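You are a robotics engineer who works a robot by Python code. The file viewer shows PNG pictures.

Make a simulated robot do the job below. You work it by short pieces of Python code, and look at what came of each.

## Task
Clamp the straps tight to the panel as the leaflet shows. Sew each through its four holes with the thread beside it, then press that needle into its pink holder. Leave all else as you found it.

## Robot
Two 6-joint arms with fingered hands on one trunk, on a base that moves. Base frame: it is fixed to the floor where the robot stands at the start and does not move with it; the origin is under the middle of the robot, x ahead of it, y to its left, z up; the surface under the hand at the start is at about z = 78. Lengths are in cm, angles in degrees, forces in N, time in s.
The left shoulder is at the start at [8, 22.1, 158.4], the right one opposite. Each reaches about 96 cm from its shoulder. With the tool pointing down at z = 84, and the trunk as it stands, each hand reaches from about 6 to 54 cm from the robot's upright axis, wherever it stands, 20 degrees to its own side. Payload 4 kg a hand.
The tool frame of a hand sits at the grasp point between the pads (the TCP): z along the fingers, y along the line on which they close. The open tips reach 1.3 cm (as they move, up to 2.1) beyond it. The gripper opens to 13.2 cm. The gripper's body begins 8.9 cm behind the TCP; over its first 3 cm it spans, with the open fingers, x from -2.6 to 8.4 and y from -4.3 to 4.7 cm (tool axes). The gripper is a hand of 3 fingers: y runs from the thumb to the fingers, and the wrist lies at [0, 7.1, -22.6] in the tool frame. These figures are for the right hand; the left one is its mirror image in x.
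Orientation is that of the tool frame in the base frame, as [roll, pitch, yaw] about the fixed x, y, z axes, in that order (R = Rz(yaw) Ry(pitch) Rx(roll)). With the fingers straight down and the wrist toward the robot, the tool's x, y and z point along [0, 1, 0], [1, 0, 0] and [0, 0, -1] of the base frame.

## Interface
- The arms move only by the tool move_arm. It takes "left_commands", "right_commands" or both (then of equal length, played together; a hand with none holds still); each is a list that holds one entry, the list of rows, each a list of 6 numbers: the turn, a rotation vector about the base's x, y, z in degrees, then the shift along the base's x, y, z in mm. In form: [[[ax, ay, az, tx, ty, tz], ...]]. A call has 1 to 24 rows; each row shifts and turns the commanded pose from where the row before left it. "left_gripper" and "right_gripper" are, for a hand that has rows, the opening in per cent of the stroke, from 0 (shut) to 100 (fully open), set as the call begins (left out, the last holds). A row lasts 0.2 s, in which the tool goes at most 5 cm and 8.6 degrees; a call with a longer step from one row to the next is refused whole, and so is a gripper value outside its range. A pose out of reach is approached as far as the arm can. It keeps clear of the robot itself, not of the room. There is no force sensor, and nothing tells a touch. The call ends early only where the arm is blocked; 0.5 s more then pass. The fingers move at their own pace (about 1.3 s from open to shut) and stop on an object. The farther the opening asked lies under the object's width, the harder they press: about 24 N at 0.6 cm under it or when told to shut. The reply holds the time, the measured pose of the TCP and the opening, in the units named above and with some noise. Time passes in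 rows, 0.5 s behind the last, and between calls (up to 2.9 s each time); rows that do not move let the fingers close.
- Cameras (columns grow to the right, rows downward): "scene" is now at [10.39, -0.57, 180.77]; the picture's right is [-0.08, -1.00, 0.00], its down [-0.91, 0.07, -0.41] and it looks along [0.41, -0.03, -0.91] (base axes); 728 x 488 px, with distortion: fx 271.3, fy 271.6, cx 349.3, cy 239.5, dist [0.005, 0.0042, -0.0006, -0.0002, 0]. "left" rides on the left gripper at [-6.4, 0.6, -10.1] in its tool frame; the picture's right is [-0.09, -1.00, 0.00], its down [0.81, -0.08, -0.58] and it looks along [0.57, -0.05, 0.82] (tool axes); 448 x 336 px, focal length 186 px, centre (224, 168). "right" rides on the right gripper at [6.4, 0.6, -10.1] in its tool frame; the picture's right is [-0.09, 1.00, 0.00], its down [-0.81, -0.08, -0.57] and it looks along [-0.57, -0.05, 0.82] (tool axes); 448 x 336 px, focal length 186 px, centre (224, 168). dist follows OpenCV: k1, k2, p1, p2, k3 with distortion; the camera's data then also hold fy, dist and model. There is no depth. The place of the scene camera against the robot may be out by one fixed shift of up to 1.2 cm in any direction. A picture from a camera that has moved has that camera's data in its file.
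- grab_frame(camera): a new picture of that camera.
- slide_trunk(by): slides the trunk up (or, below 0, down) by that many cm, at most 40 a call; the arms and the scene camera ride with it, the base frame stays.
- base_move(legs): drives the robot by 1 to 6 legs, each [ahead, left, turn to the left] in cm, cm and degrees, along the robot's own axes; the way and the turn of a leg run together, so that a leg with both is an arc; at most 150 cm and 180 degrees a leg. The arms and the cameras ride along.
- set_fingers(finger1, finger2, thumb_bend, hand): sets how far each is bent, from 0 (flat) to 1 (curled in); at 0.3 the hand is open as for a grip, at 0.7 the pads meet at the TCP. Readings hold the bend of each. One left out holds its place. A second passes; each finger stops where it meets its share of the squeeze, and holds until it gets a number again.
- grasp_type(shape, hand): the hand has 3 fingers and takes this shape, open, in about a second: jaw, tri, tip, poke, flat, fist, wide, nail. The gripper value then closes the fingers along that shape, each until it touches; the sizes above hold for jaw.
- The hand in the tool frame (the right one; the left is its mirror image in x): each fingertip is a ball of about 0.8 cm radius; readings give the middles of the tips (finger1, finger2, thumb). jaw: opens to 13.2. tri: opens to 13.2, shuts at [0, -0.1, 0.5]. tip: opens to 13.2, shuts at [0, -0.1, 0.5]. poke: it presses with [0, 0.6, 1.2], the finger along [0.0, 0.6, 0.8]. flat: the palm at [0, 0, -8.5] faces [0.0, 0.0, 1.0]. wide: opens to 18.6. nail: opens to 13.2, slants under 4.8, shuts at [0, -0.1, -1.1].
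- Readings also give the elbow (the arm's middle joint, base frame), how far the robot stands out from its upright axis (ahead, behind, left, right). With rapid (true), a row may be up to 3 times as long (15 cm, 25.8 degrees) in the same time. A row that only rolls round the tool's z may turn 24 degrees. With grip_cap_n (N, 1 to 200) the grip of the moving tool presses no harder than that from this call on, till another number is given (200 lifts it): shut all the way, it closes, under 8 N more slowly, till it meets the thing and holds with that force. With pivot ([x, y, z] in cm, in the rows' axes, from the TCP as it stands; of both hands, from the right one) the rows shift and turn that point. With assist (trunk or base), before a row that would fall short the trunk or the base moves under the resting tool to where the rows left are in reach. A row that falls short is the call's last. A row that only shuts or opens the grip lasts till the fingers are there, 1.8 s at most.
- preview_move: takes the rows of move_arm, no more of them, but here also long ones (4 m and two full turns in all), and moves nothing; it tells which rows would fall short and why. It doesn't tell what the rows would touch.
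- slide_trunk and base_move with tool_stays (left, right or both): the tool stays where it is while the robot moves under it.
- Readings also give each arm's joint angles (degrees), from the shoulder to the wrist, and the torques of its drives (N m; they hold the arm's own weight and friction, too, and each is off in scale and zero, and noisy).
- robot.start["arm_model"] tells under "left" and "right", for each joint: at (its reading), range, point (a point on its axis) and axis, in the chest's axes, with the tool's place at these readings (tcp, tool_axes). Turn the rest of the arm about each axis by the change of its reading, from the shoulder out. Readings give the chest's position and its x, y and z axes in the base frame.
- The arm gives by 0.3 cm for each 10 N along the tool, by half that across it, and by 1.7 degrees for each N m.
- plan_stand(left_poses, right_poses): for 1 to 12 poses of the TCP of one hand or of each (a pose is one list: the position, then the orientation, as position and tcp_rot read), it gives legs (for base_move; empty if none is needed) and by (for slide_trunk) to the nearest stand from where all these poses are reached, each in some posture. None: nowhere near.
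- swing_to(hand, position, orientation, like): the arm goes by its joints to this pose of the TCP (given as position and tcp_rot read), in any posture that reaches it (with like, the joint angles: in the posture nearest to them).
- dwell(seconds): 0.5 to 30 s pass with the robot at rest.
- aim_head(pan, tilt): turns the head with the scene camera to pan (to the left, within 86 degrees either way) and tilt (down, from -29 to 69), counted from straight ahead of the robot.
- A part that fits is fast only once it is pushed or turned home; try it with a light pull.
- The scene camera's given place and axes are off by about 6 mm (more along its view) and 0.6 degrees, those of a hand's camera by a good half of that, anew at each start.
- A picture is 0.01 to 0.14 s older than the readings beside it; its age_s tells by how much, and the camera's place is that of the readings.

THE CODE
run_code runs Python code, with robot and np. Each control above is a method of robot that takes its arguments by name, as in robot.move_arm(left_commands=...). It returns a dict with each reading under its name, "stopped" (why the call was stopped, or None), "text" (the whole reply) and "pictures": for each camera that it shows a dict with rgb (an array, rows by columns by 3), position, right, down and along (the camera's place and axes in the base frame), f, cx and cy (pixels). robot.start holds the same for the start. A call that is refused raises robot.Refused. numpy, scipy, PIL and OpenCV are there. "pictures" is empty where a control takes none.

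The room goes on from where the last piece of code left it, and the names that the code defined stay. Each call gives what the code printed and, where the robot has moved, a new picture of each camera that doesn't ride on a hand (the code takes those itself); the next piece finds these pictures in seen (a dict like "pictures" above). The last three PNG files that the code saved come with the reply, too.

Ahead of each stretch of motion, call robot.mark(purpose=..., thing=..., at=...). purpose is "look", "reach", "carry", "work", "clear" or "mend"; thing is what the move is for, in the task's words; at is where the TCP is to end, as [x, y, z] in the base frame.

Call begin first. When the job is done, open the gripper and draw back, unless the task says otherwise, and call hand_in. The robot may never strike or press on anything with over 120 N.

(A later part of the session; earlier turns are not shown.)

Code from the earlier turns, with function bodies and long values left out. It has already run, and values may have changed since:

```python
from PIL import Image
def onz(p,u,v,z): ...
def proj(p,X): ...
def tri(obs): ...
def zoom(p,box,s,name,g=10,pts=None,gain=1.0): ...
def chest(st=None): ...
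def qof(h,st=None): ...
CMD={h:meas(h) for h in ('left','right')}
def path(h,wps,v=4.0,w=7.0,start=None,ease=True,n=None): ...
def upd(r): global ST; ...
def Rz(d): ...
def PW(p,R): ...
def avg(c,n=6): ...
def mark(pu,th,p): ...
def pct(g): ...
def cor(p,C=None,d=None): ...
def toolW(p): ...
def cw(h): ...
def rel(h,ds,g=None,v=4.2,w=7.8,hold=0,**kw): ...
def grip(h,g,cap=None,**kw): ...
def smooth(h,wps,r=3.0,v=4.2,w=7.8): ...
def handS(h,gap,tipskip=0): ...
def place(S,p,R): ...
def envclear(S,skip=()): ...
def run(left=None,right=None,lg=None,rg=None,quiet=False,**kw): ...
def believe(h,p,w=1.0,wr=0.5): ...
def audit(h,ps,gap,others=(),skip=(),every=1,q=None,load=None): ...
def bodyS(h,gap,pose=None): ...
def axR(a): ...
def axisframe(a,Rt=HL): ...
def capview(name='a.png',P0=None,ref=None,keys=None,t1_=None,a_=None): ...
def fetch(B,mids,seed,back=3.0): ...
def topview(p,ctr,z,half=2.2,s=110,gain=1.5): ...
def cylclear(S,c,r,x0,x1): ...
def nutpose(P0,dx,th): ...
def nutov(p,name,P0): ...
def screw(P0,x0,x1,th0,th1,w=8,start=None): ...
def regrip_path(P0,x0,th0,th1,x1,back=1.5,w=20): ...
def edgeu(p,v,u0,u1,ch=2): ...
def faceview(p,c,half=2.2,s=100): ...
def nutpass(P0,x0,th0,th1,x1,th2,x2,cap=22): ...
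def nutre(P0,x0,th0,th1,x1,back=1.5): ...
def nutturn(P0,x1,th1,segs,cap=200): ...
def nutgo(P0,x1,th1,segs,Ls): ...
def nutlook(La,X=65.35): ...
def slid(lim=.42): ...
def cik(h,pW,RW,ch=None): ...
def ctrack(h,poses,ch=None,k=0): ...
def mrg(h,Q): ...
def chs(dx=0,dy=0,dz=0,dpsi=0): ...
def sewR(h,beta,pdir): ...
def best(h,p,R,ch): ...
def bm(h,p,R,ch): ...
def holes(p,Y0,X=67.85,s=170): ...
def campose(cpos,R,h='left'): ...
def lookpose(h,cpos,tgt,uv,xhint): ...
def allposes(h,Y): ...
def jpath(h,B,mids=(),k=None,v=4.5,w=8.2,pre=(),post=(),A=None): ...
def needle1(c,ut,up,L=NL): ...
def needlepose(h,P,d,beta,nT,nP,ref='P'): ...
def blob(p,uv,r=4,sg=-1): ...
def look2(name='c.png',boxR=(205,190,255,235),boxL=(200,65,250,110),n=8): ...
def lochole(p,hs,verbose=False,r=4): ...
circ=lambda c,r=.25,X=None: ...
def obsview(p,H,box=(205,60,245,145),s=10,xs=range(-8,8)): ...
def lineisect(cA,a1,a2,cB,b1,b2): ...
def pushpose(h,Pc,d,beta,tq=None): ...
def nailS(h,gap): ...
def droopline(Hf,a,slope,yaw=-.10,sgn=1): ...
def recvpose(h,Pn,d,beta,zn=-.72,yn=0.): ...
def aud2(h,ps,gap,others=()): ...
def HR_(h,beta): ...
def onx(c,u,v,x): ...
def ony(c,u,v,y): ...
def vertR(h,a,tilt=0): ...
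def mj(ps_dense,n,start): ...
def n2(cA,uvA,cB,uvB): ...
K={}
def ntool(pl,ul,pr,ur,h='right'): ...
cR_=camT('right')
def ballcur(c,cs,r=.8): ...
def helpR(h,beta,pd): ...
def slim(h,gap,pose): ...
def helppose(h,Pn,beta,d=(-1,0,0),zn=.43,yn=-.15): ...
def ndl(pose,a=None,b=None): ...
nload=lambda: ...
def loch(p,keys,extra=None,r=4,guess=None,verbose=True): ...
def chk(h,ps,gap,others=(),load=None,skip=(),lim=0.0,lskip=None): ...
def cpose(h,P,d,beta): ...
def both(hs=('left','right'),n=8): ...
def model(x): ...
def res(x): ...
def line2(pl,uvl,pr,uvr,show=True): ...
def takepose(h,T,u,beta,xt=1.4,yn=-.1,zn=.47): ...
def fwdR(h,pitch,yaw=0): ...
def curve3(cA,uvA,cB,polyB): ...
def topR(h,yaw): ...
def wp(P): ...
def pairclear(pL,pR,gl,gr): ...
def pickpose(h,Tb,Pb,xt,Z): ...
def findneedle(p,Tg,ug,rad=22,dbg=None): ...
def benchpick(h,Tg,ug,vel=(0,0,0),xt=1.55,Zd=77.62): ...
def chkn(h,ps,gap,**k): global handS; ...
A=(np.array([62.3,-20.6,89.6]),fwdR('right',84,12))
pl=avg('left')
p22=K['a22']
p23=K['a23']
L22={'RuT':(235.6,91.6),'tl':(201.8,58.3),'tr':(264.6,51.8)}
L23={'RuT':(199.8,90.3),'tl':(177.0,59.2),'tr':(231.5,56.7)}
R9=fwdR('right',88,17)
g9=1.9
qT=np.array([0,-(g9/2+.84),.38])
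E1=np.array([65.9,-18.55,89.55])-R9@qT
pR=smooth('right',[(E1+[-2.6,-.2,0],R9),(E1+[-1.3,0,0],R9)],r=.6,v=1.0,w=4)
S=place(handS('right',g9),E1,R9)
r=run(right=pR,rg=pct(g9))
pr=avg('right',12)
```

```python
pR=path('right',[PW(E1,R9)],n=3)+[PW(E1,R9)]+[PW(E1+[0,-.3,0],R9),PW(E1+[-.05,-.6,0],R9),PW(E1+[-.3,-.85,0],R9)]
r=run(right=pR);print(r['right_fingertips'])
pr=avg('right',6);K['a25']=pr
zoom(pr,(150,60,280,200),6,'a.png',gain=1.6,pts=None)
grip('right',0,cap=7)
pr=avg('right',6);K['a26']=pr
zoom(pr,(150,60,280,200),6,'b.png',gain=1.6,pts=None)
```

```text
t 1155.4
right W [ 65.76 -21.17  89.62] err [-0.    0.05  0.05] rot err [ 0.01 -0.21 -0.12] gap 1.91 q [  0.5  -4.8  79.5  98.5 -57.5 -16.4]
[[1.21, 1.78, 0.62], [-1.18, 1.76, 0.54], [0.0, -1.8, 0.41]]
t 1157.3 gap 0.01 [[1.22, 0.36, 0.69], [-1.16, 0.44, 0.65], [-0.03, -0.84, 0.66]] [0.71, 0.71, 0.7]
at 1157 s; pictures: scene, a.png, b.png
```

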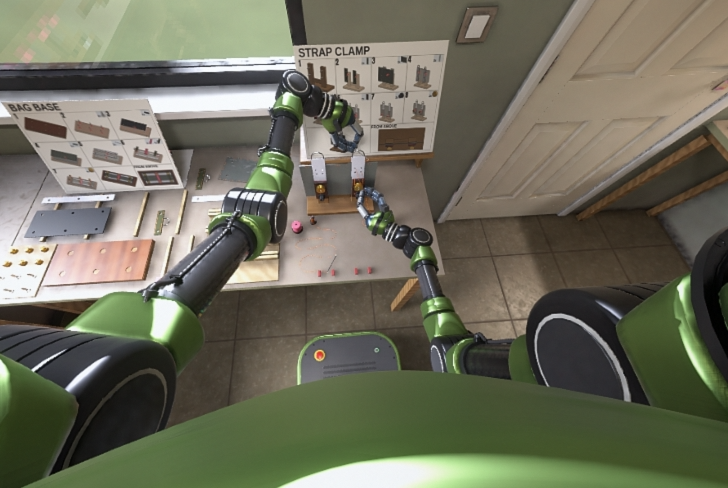

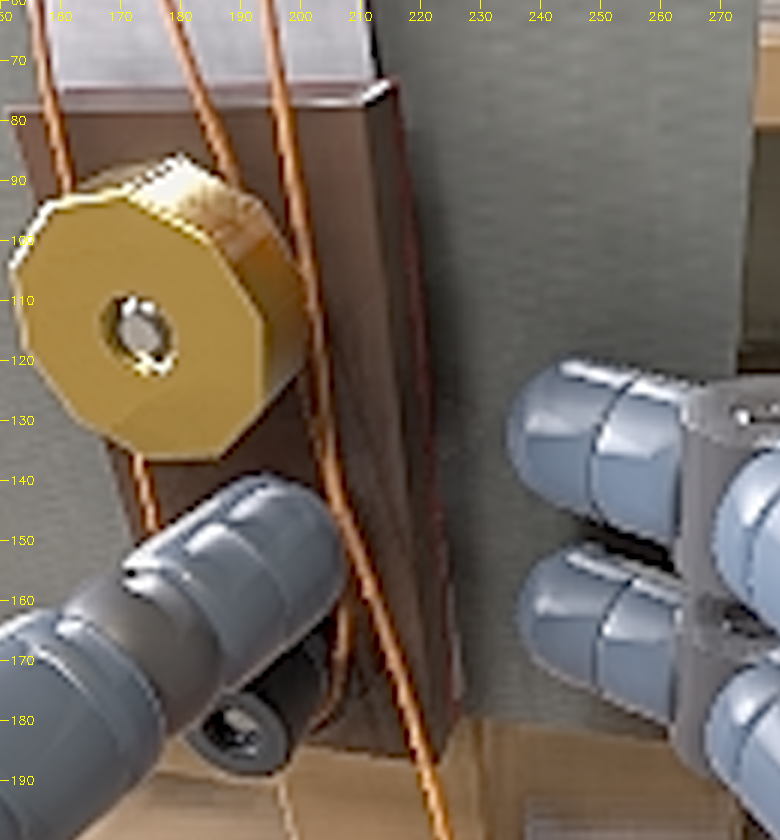

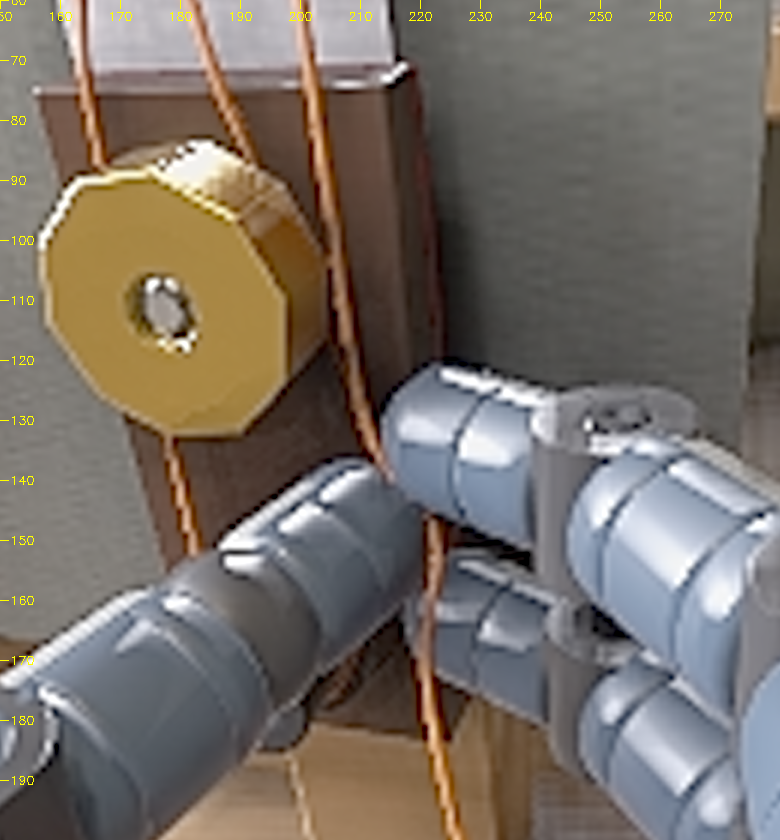

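```python
c=cw('right')
pR=path('right',[PW(c[0]+[-.6,-.4,-.1],R9),PW(c[0]+[-2.2,-.8,-1.0],R9)],n=6)
r=run(right=pR);print(r['right_fingertips'],r['left_fingertips'])
pl,pr=both();K['a27']=pr
zoom(pr,(140,20,280,220),5,'a.png',gain=1.6,pts=None)
zoom(pl,(150,110,290,260),5,'b.png',gain=1.6)
ps_=avg('scene',16);zoom(ps_,(346,170,376,210),22,'c.png',gain=1.6,g=2)
```

```text
t 1161.8
right W [ 63.6  -22.07  88.64] err [ 0.04 -0.05  0.08] rot err [ 0.03 -0.12 -0.16] gap 0.01 q [  2.   -7.5  80.3  99.1 -59.2 -18.3]
[[1.23, 0.07, 0.61], [-1.14, 0.24, 0.53], [-0.05, -0.49, 0.55]] [[-1.23, 0.44, 0.47], [1.2, 0.42, 0.46], [0.02, -0.44, 0.33]]
at 1163 s; pictures: scene, a.png, b.png, c.png
```

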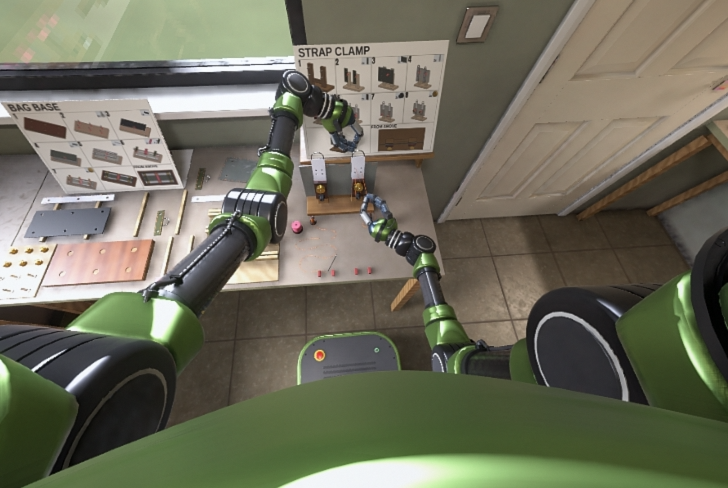

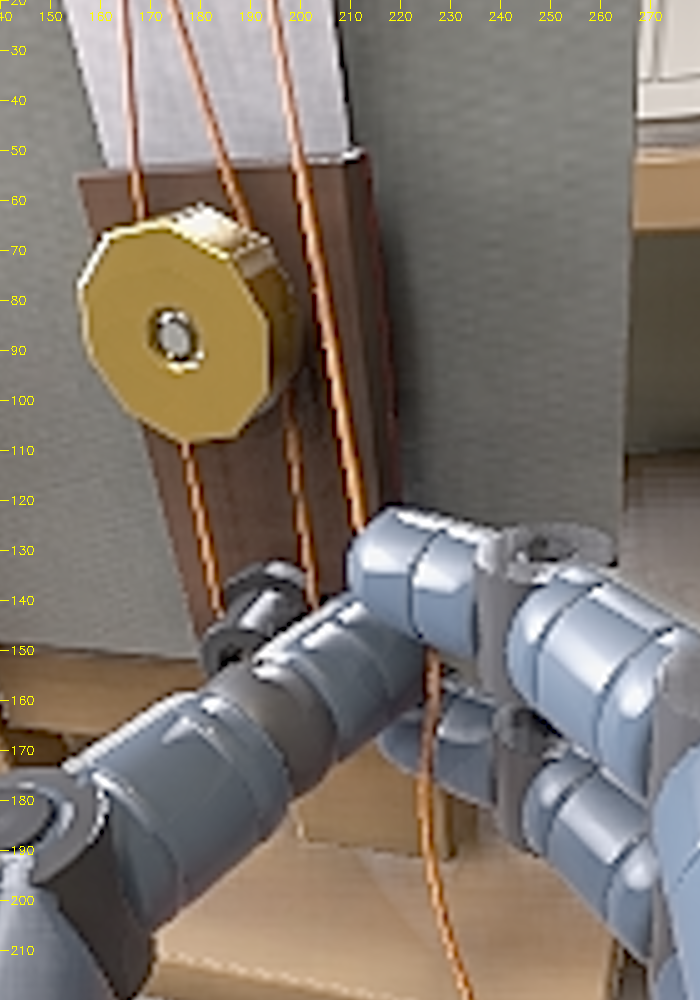

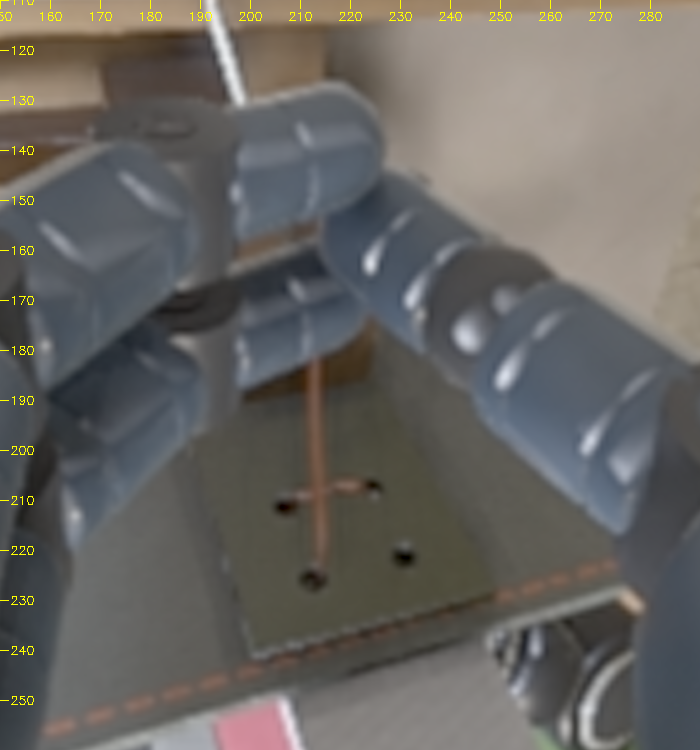

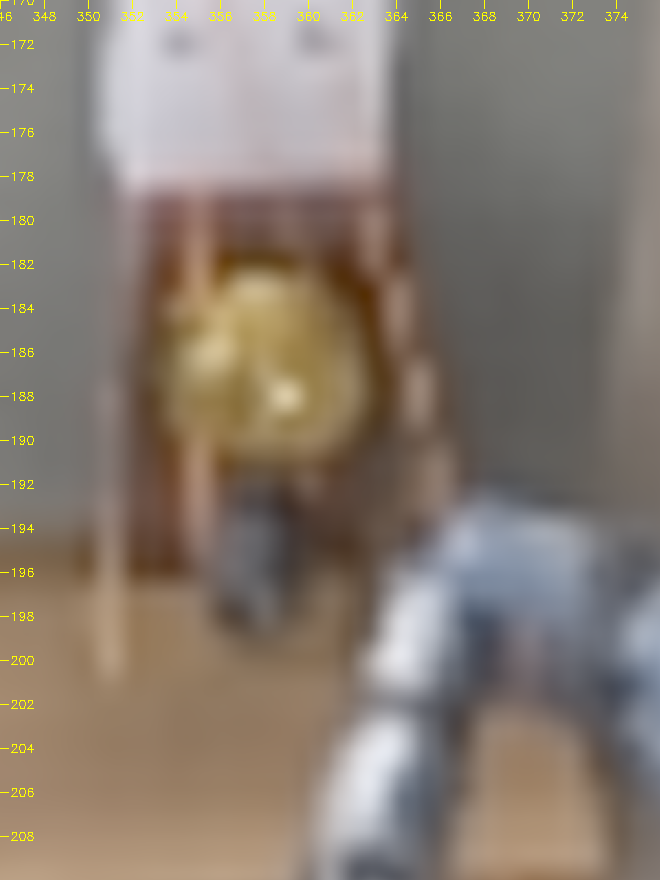

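```python
ps_=avg('scene',24);ps_['d']=np.zeros(6);cs=cor(ps_)
zoom(ps_,(285,205,395,290),12,'a.png',gain=1.2)
Image.fromarray(np.asarray(pl['rgb']).astype(np.uint8)).resize((1344,1008),Image.BICUBIC).save('b.png')
```

```text
at 1167 s; pictures: a.png, b.png
```

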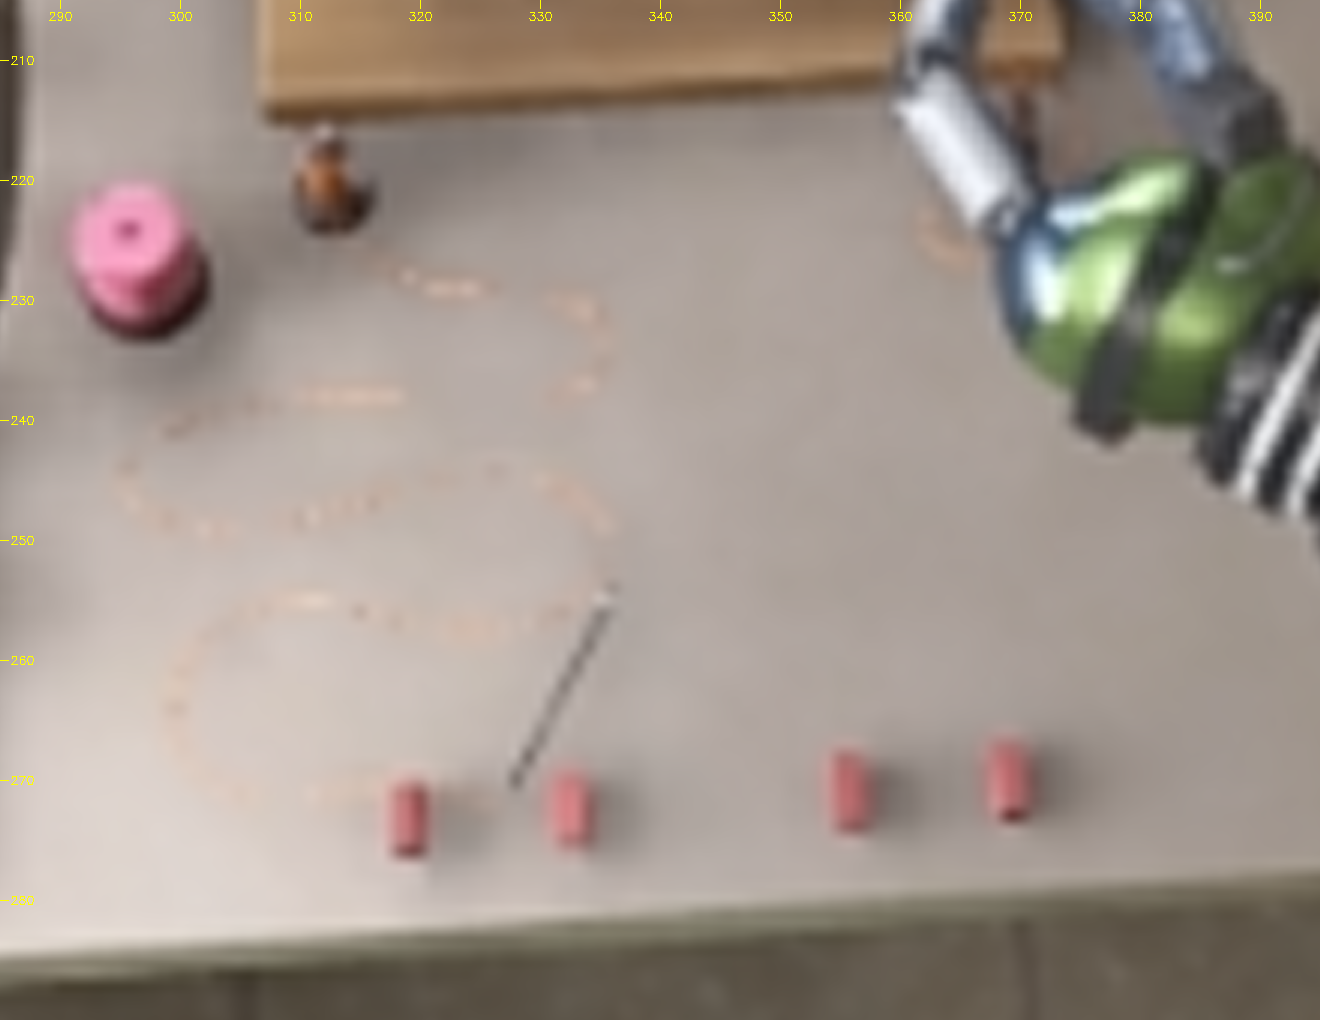

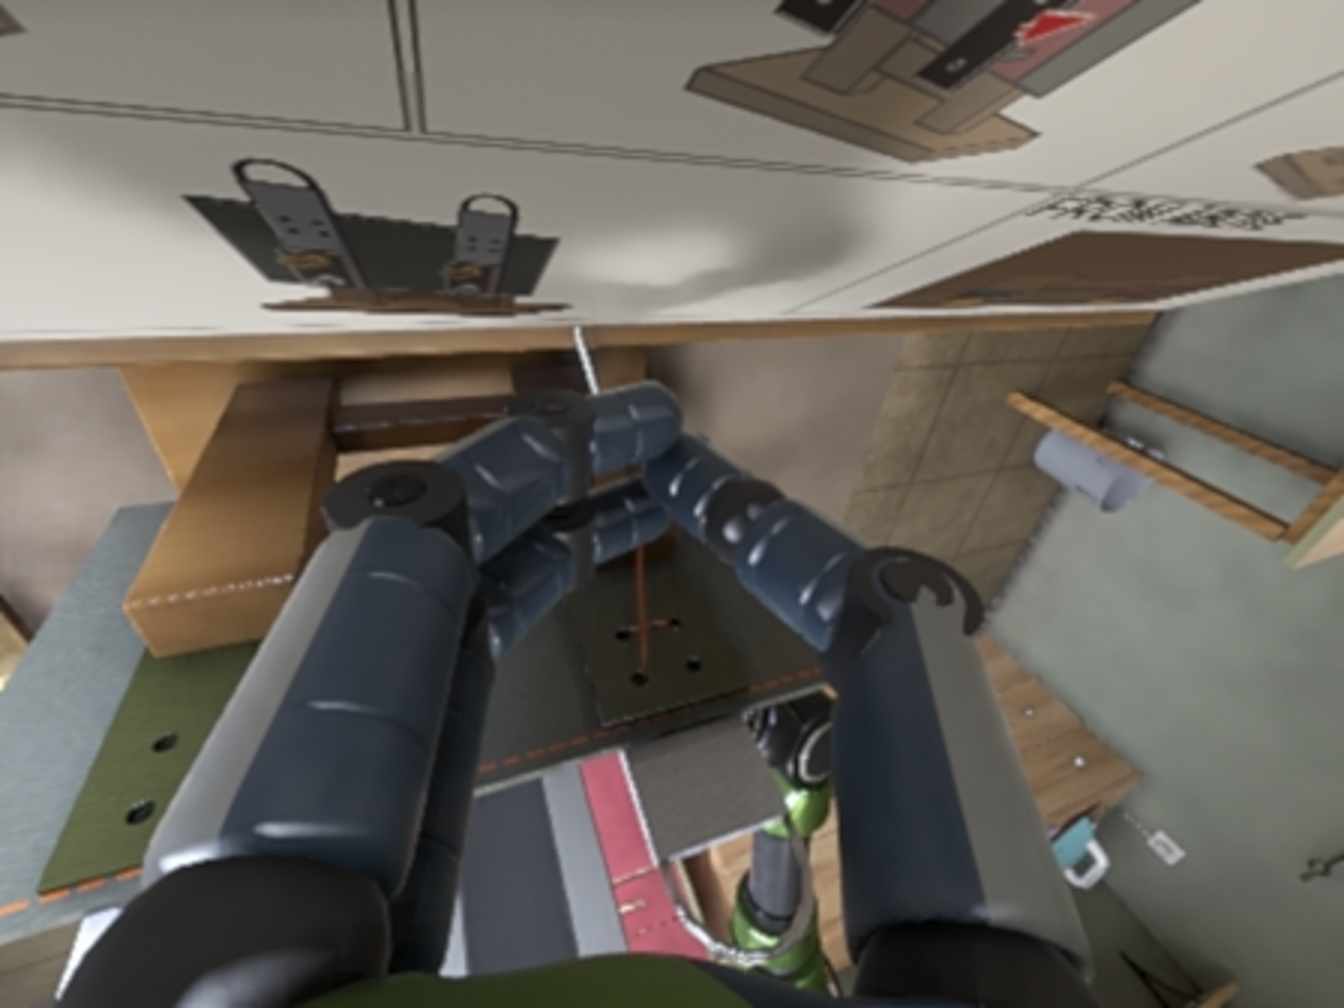

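```python
Tl=onz(cs,327.8,270.9,78.1);Pl=onz(cs,335.9,253.8,78.1);ul=(Tl-Pl)/np.linalg.norm(Tl-Pl);print(Tl,Pl,np.linalg.norm(Tl-Pl),np.degrees(np.arctan2(-ul[1],-ul[0])))
for uv in ((332.5,269.5),(332.7,275.5),(319,270.2),(319,276.3),(355.6,267.5),(369,266.8)): print(onz(cs,*uv,78.7).round(2))
ch=chest();G=Tl-3.0*ul;G[2]=77.62
for h in ('right','left'):
    for yaw in (-40,-31,-20,140,149,160):
        print(h,yaw,best(h,G,topR(h,yaw),ch))
def pickR(pitch,yaw,sx=-1):
    z=np.array([np.sin(np.radians(pitch)),0,-np.cos(np.radians(pitch))]);x=np.array([0,sx,0.]);return Rz(yaw)@np.array([x,np.cross(z,x),z]).T
for h in ('right','left'):
  for sx in (-1,1):
    for P,pt,yw in (((68,-14.3,95),82,0),((62,-14.3,90),75,-15),((59,-17,97),70,-20)):
        print(h,sx,P,best(h,P,pickR(pt,yw,sx),ch))
print(qof('right'),qof('left'))
```

```text
[43.39 -7.25 78.1 ] [ 49.25 -10.2   78.1 ] 6.558483391144684 -26.69595868106275
[43.57 -8.84 78.7 ]
[41.53 -8.82 78.7 ]
[43.63 -4.43 78.7 ]
[41.56 -4.38 78.7 ]
[ 43.74 -16.45  78.7 ]
[ 43.68 -20.87  78.7 ]
right -40 [-35, -5, 96, 11, -52, 162] m9
right -31 [-33, -4, 95, 19, -55, 149] m22 | [-33, -4, 95, -161, 55, -31] m3
right -20 [-32, -3, 94, 27, -60, 135] m36 | [-32, -3, 94, -153, 60, -45] m10
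right 140 lim -10
right 149 lim -9
right 160 lim -6
left -40 [-19, 3, 87, 38, -104, 73] m10 | [-19, 3, 87, -142, 104, -107] m10
left -31 [-19, 1, 89, 39, -99, 80] m16 | [-19, 1, 89, -141, 99, -100] m16
left -20 [-18, -1, 92, 40, -92, 89] m22 | [-18, -1, 92, -140, 92, -91] m22
left 140 [-40, -1, 92, -40, -90, -91] m25 | [-40, -1, 92, 140, 90, 89] m24
left 149 [-40, 0, 90, -40, -96, -84] m19 | [-40, 0, 90, 140, 96, 96] m19
left 160 [-39, 3, 88, -39, -102, -76] m12 | [-39, 3, 88, 141, 102, 104] m12
right -1 (68, -14.3, 95) [-32, 2, 73, -147, -57, -39] m17 | [-32, 2, 73, 33, 57, 141] m30
right -1 (62, -14.3, 90) [-45, 3, 68, -125, -74, -59] m39 | [-45, 3, 68, 55, 74, 121] m41
right -1 (59, -17, 97) [-47, -5, 92, -113, -70, -79] m45 | [-47, -5, 92, 67, 70, 101] m45
right 1 (68, -14.3, 95) [-30, 1, 98, -23, -63, 35] m49 | [-30, 1, 98, 157, 63, -145] m6
right 1 (62, -14.3, 90) [-40, 1, 94, -29, -75, 58] m39 | [-40, 1, 94, 151, 75, -122] m13
right 1 (59, -17, 97) [-40, 0, 110, -26, -93, 55] m21 | [-40, 0, 110, 154, 93, -125] m9
left -1 (68, -14.3, 95) [-37, 7, 68, -144, -59, -42] m19 | [-37, 7, 68, 36, 59, 138] m33
left -1 (62, -14.3, 90) [-34, -5, 77, -157, -47, -24] m6 | [-34, -5, 77, 23, 47, 156] m16
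left -1 (59, -17, 97) [-38, -11, 99, -145, -28, -38] m19 | [-38, -11, 99, 35, 28, 142] m30
left 1 (68, -14.3, 95) [-36, 5, 93, -25, -64, 39] m50 | [-36, 5, 93, 155, 64, -141] m9
left 1 (62, -14.3, 90) [-32, -4, 100, -11, -62, 19] m47
left 1 (59, -17, 97) [-36, -3, 113, -7, -81, 14] m33
[  2.   -7.5  80.3  99.1 -59.2 -18.3] [-11.6  46.4  50.7  60.5 -83.7 101. ]
at 1167 s; pictures: none, as the robot has not moved
```

```python
Hv=(np.array([46.6,-8.7,82.5]),topR('right',-27))
pR=jpath('right',Hv,mids=[(.25,(58,-20.5,89.5)),(.65,(49.5,-13,88))],k=0)
oL=bodyS('left',0)
ok=chkn('right',pR,3.0,others=[oL]);audit('right',pR,3.0,others=[oL],every=3)
print(envclear(place(handS('right',13.2),*cw('right'))))
```

```text
right 15 rows env (np.float64(2.84), 'capR', array([ 63.2, -22. ,  88.6])) other 9.0 load (9, '') margin 25 err 0.01
[ 62.9 -21.9  88.7] [  3.  -8.  83.  95. -61. -11.]  env 1.6 capR [14.3] 
[ 58.5 -20.8  89.4] [  5. -11.  99.  77. -73.  27.]  env 4.8 nutR [16.6] 
[ 53.6 -17.3  89.4] [ -4. -12. 111.  62. -76.  63.]  env 8.7 bobR [20.0] 
[ 49.3 -12.8  87.9] [-19.  -9. 113.  44. -74. 100.]  env 7.9 table [17.2] 
[47.2 -9.8 84.5] [-29.  -5. 107.  28. -69. 132.]  env 5.0 table [14.0] 
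[46.6 -8.7 82.5] [-32.  -3. 103.  21. -65. 147.]  env 3.2 table [12.7] 
(np.float64(3.6360345949190016), 'capR')
at 1167 s; pictures: none, as the robot has not moved
```

```python
mark('mend','left needle, as a pick for the caught loop',(46.4,-8.6,77.6))
upd(robot.grasp_type(shape='nail',hand='right'))
run(right=pR[:4],grip_cap_n=20,quiet=True) if False else None
run(right=pR,rg=pct(3.0),grip_cap_n=20)
pr=avg('right',8);K['n1']=pr;pr['d']=np.zeros(6)
Image.fromarray(np.asarray(pr['rgb']).astype(np.uint8)).resize((1344,1008),Image.BICUBIC).save('a.png')
print(proj(cor(pr),np.array([Tl,Pl])))
zoom(pr,(170,60,300,200),7,'b.png',gain=1.2)
```

```text
t 1171.6
right W [46.71 -8.61 82.53] err [0.11 0.09 0.03] rot err [ 0.03 -0.12  0.25] gap 3.09 q [-32.8  -3.8 103.6  20.3 -64.8 147.5]
[[228.81 161.73]
 [222.08  90.82]]
at 1172 s; pictures: scene, a.png, b.png
```

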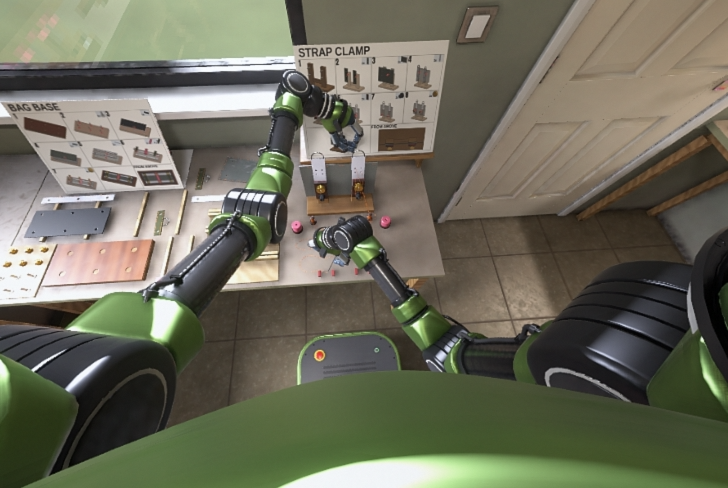

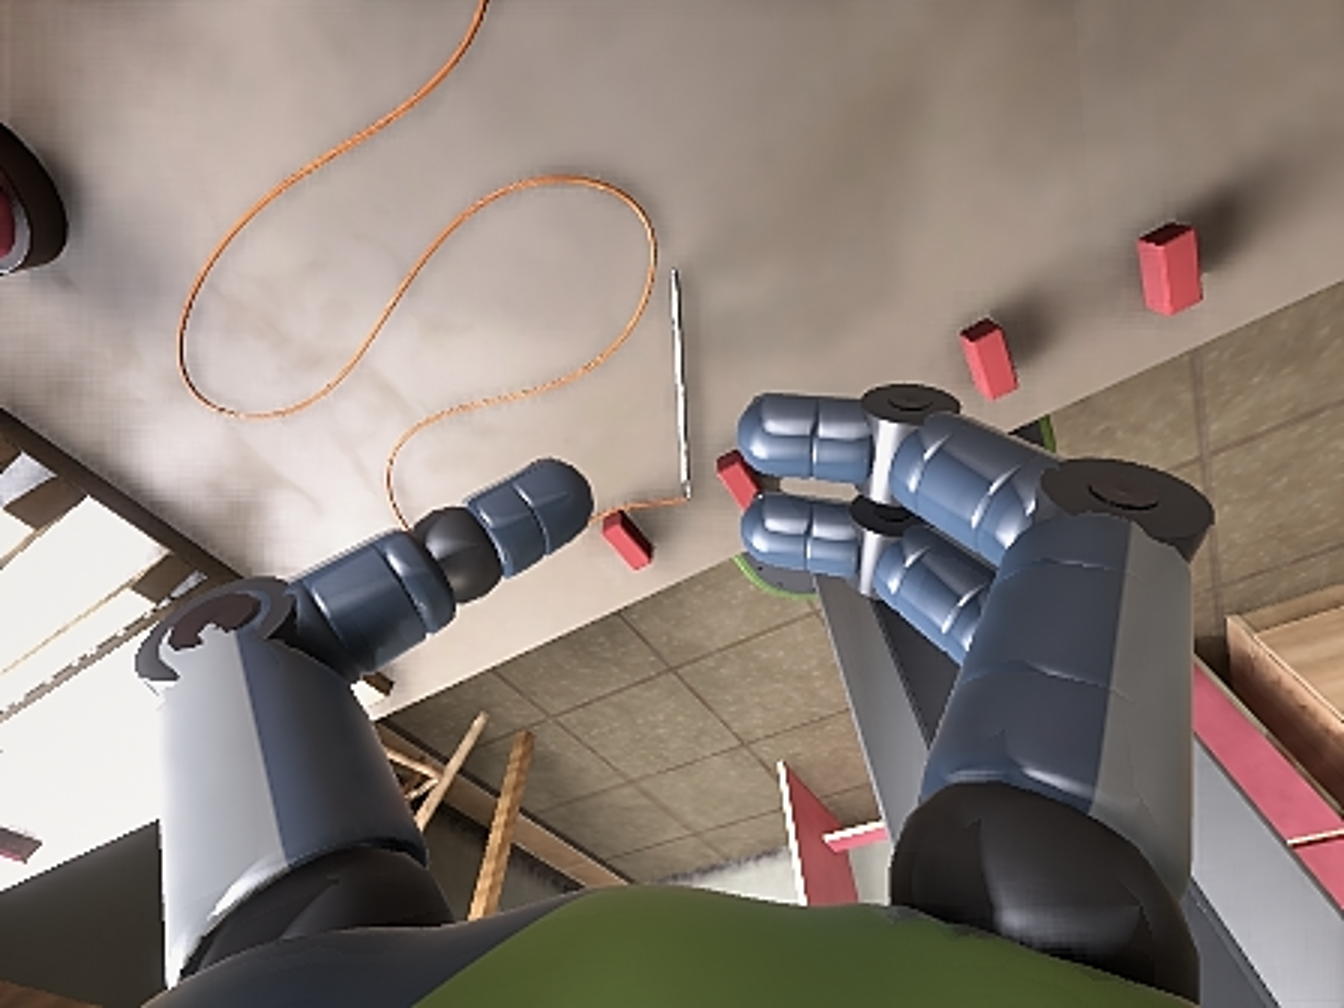

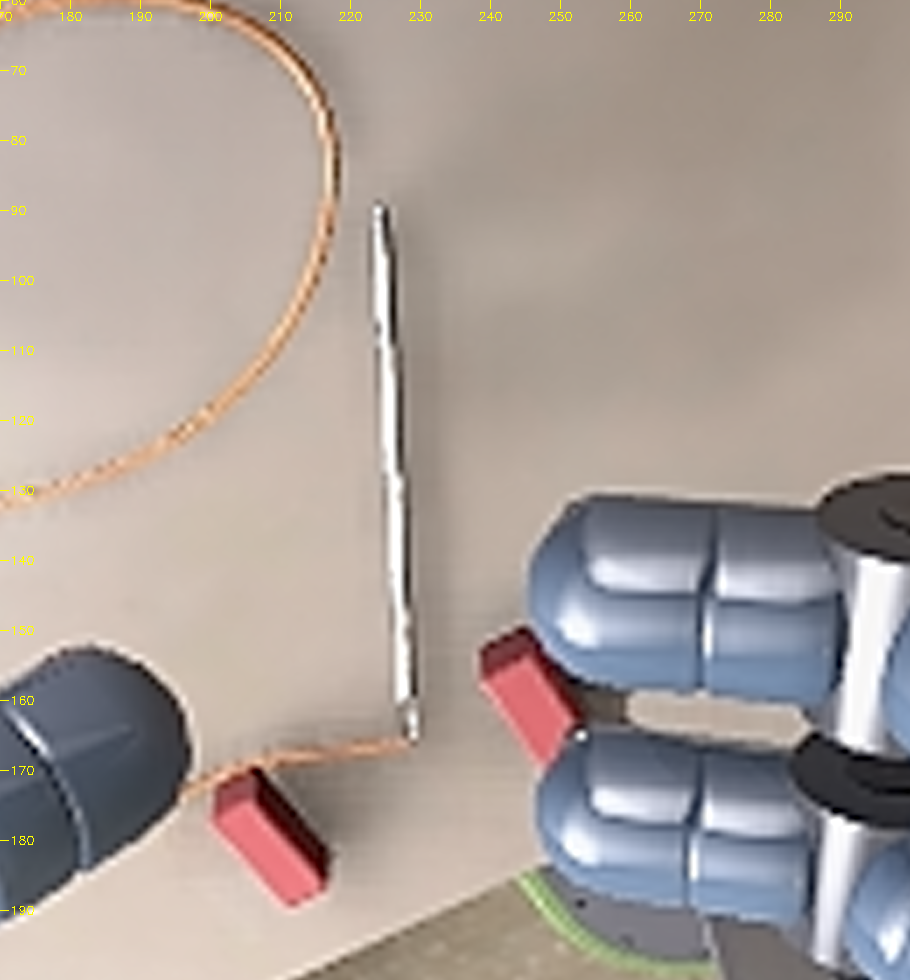

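```python
c=cor(pr);Tl=onz(c,229.2,166,78.11);Pl=onz(c,224.2,88.5,78.11);ul=(Tl-Pl)/np.linalg.norm(Tl-Pl);print(Tl,Pl,np.linalg.norm(Tl-Pl),np.degrees(np.arctan2(-ul[1],-ul[0])))
ex=-ul;ey=np.cross([0,0,-1.],ex)
loc=lambda P:np.array([(P-Tl)@ex,(P-Tl)@ey,P[2]]).round(2)
print('rest base',[loc(onz(c,*uv,78.0)) for uv in ((238.6,152.3),(245,149.6))],'top',[loc(onz(c,*uv,78.6)) for uv in ((238.8,156.5),(245.8,153.5))])
print('thread',[loc(onz(c,*uv,78.06)) for uv in ((217,85),(211,107),(200,119),(185,127),(171,131))])
print(toolW(pr)[0],cw('right')[0])
```

```text
[42.95 -7.03 78.11] [ 49.31 -10.43  78.11] 7.215664008841863 -28.121429772857486
rest base [array([ 1.44,  0.97, 78.  ]), array([ 1.69,  1.57, 78.  ])] top [array([ 1.35,  0.95, 78.6 ]), array([ 1.63,  1.59, 78.6 ])]
thread [array([ 7.49, -0.53, 78.06]), array([ 5.87, -1.16, 78.06]), array([ 4.93, -2.2 , 78.06]), array([ 4.31, -3.6 , 78.06]), array([ 4.02, -4.89, 78.06])]
[46.71 -8.61 82.53] [46.6 -8.7 82.5]
at 1172 s; pictures: none, as the robot has not moved
```

```python
t,R=toolW(pr);CMD['right']=PW(np.r_[t[:2],cw('right')[0][2]],cw('right')[1])
Rg=np.array([ex,ey,[0,0,-1.]]).T
G0=Tl+3.9*ex+0.15*ey;G0[2]=77.62
up=lambda z:(np.r_[G0[:2],z],Rg)
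mark('reach','left needle, as a pick for the caught loop',G0)
run(right=path('right',[PW(*up(79.0)),PW(*up(78.1))],n=4)+[PW(G0,Rg)],rg=pct(1.8))
p0=avg('right',2);grip('right',0,cap=5);p1=avg('right',2)
Image.fromarray(np.hstack([zoom(p,(190,70,260,215),6,None,10,gain=1.3) for p in (p0,p1)])).save('b.png')
```

```text
t 1173.3
right W [46.33 -9.07 77.73] err [ 0.01 -0.07  0.11] rot err [ 0.09 -0.06  0.24] gap 1.83 q [-32.7  -4.6  96.4  21.3 -57.  145.3]
t 1174.6 gap 0.0 [[1.31, 0.52, -1.14], [-1.22, 0.52, -1.1], [0.01, -0.59, -1.31]] [0.76, 0.76, 0.6]
at 1175 s; pictures: scene, b.png
```

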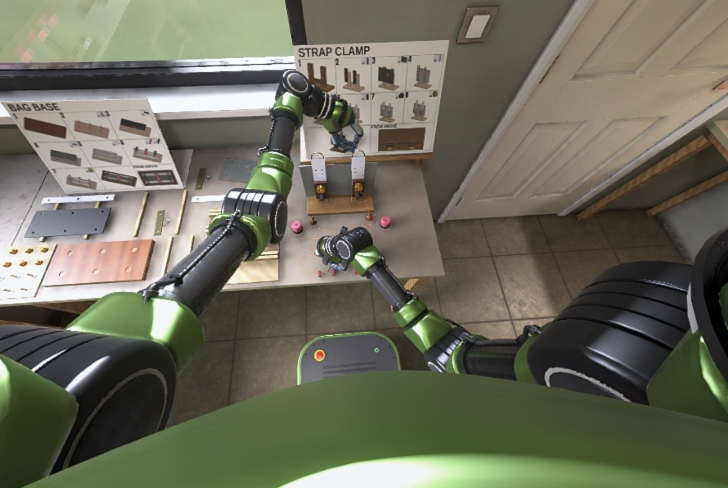

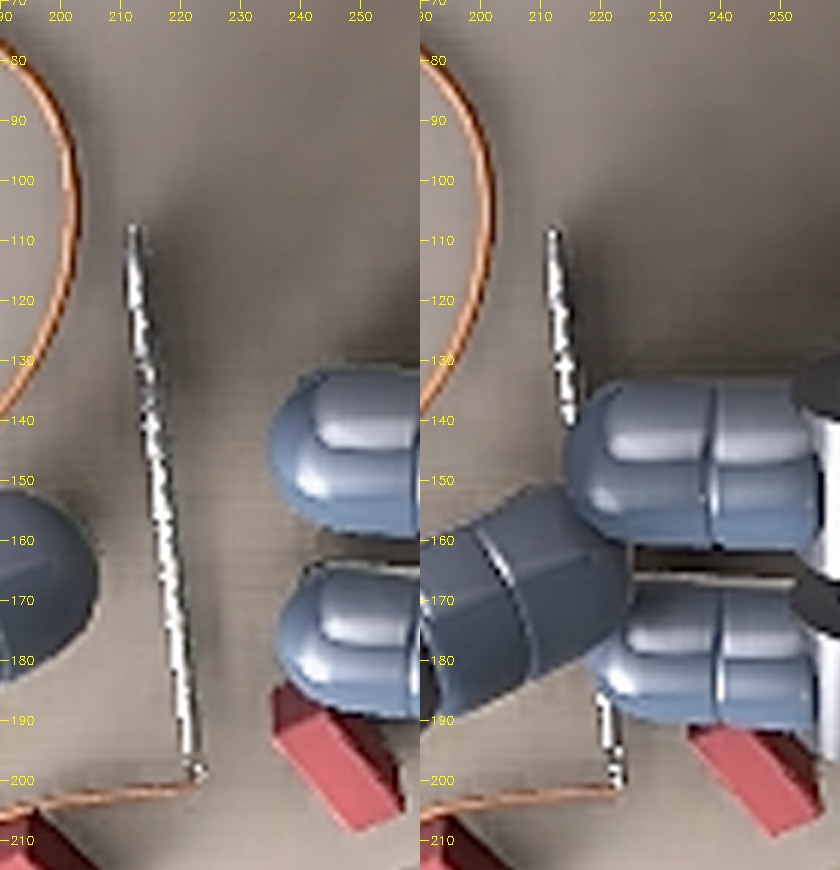

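```python
z=np.array([0,0,1.])
run(right=[PW(G0+.3*z,Rg),PW(G0+.35*z+1.1*ex,Rg),PW(G0+.3*z+2.2*ex,Rg),PW(G0+2.2*ex,Rg)],quiet=True)
run(right=[PW(G0+2.2*ex,Rg)]*2+[PW(G0+2.2*ex+.25*z,Rg),PW(G0+1.1*ex+.3*z,Rg),PW(G0+.25*z,Rg),PW(G0,Rg)],rg=pct(1.3),quiet=True)
p0=avg('right',1)
Image.fromarray(zoom(p0,(190,50,260,215),6,None,10,gain=1.3)).save('a.png')
grip('right',0,cap=5);p1=avg('right',2)
rel('right',[[0,0,2.4]],v=.8);p2=avg('right',8);K['n2']=p2
Image.fromarray(np.hstack([zoom(p,(190,50,260,215),6,None,10,gain=1.3) for p in (p0,p1,p2)])).save('a.png')
```

```text
t 1183.0 gap 0.0 [[1.27, 0.55, -1.25], [-1.22, 0.47, -1.11], [0.05, -0.6, -1.37]] [0.76, 0.76, 0.6]
t 1184.3
right W [46.27 -9.   79.93] err [-0.04  0.   -0.09] rot err [0.13 0.03 0.22] gap 0.0 q [-32.7  -4.9 100.4  20.5 -60.5 146.9]
at 1184 s; pictures: scene, a.png
```

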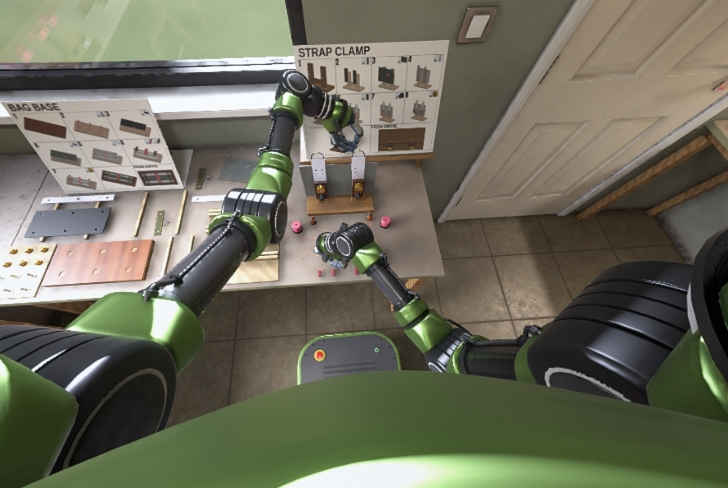

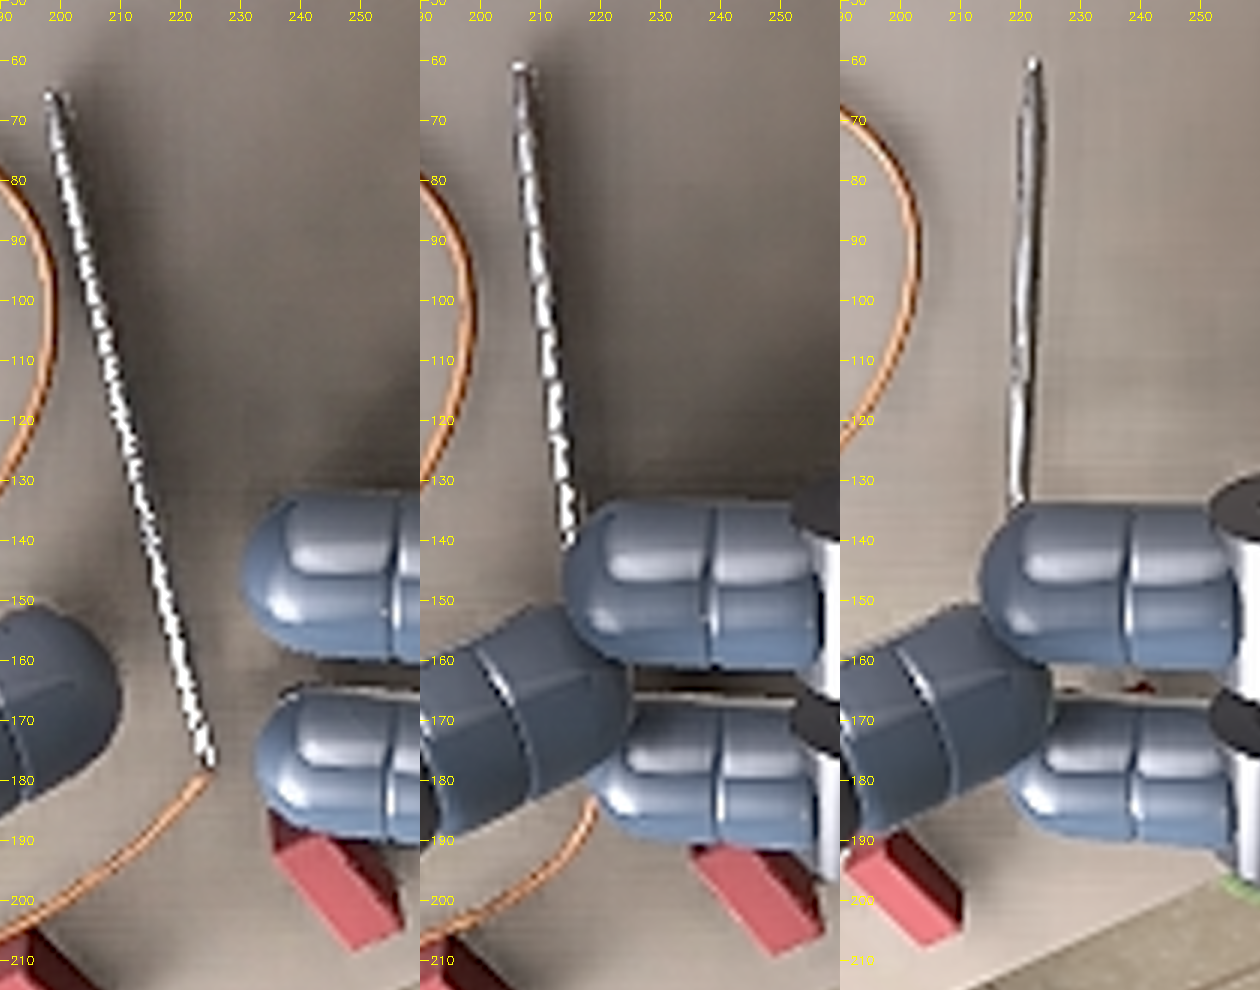

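```python
for nm,uv in (('p0 tail',(225,178.5)),('p0 point',(198.3,65)),('p1 point',(206.6,60.3)),('p1 shaft',(215,140))): print(nm,onz(cR_,*uv,-.42).round(2))
p3=avg('right',8)
Image.fromarray(np.hstack([zoom(p,(190,50,260,215),6,None,10,gain=1.3) for p in (p2,p3)])).save('a.png')
for z_ in (-.5,-.2,.2): print(z_,onz(cR_,222.2,59.5,z_).round(2),onz(cR_,219.5,133,z_).round(2))
ps_=avg('scene',16);ps_['d']=np.zeros(6);zoom(ps_,(300,230,360,285),16,'b.png',gain=1.2)
print(proj(cor(ps_),np.array([cw('right')[0]+Rg@[x,-.15,-.5] for x in (-1.2,6)])))
```

```text
p0 tail [-1.77  0.09 -0.42]
p0 point [ 5.37 -0.57 -0.42]
p1 point [ 5.53 -0.14 -0.42]
p1 shaft [ 1.28 -0.25 -0.42]
-0.5 [ 5.5   0.61 -0.5 ] [ 1.75  0.08 -0.5 ]
-0.2 [ 5.47  0.6  -0.2 ] [ 1.62  0.06 -0.2 ]
0.2 [5.43 0.59 0.2 ] [1.43 0.03 0.2 ]
[[330.34 262.63]
 [339.75 244.08]]
at 1188 s; pictures: a.png, b.png
```

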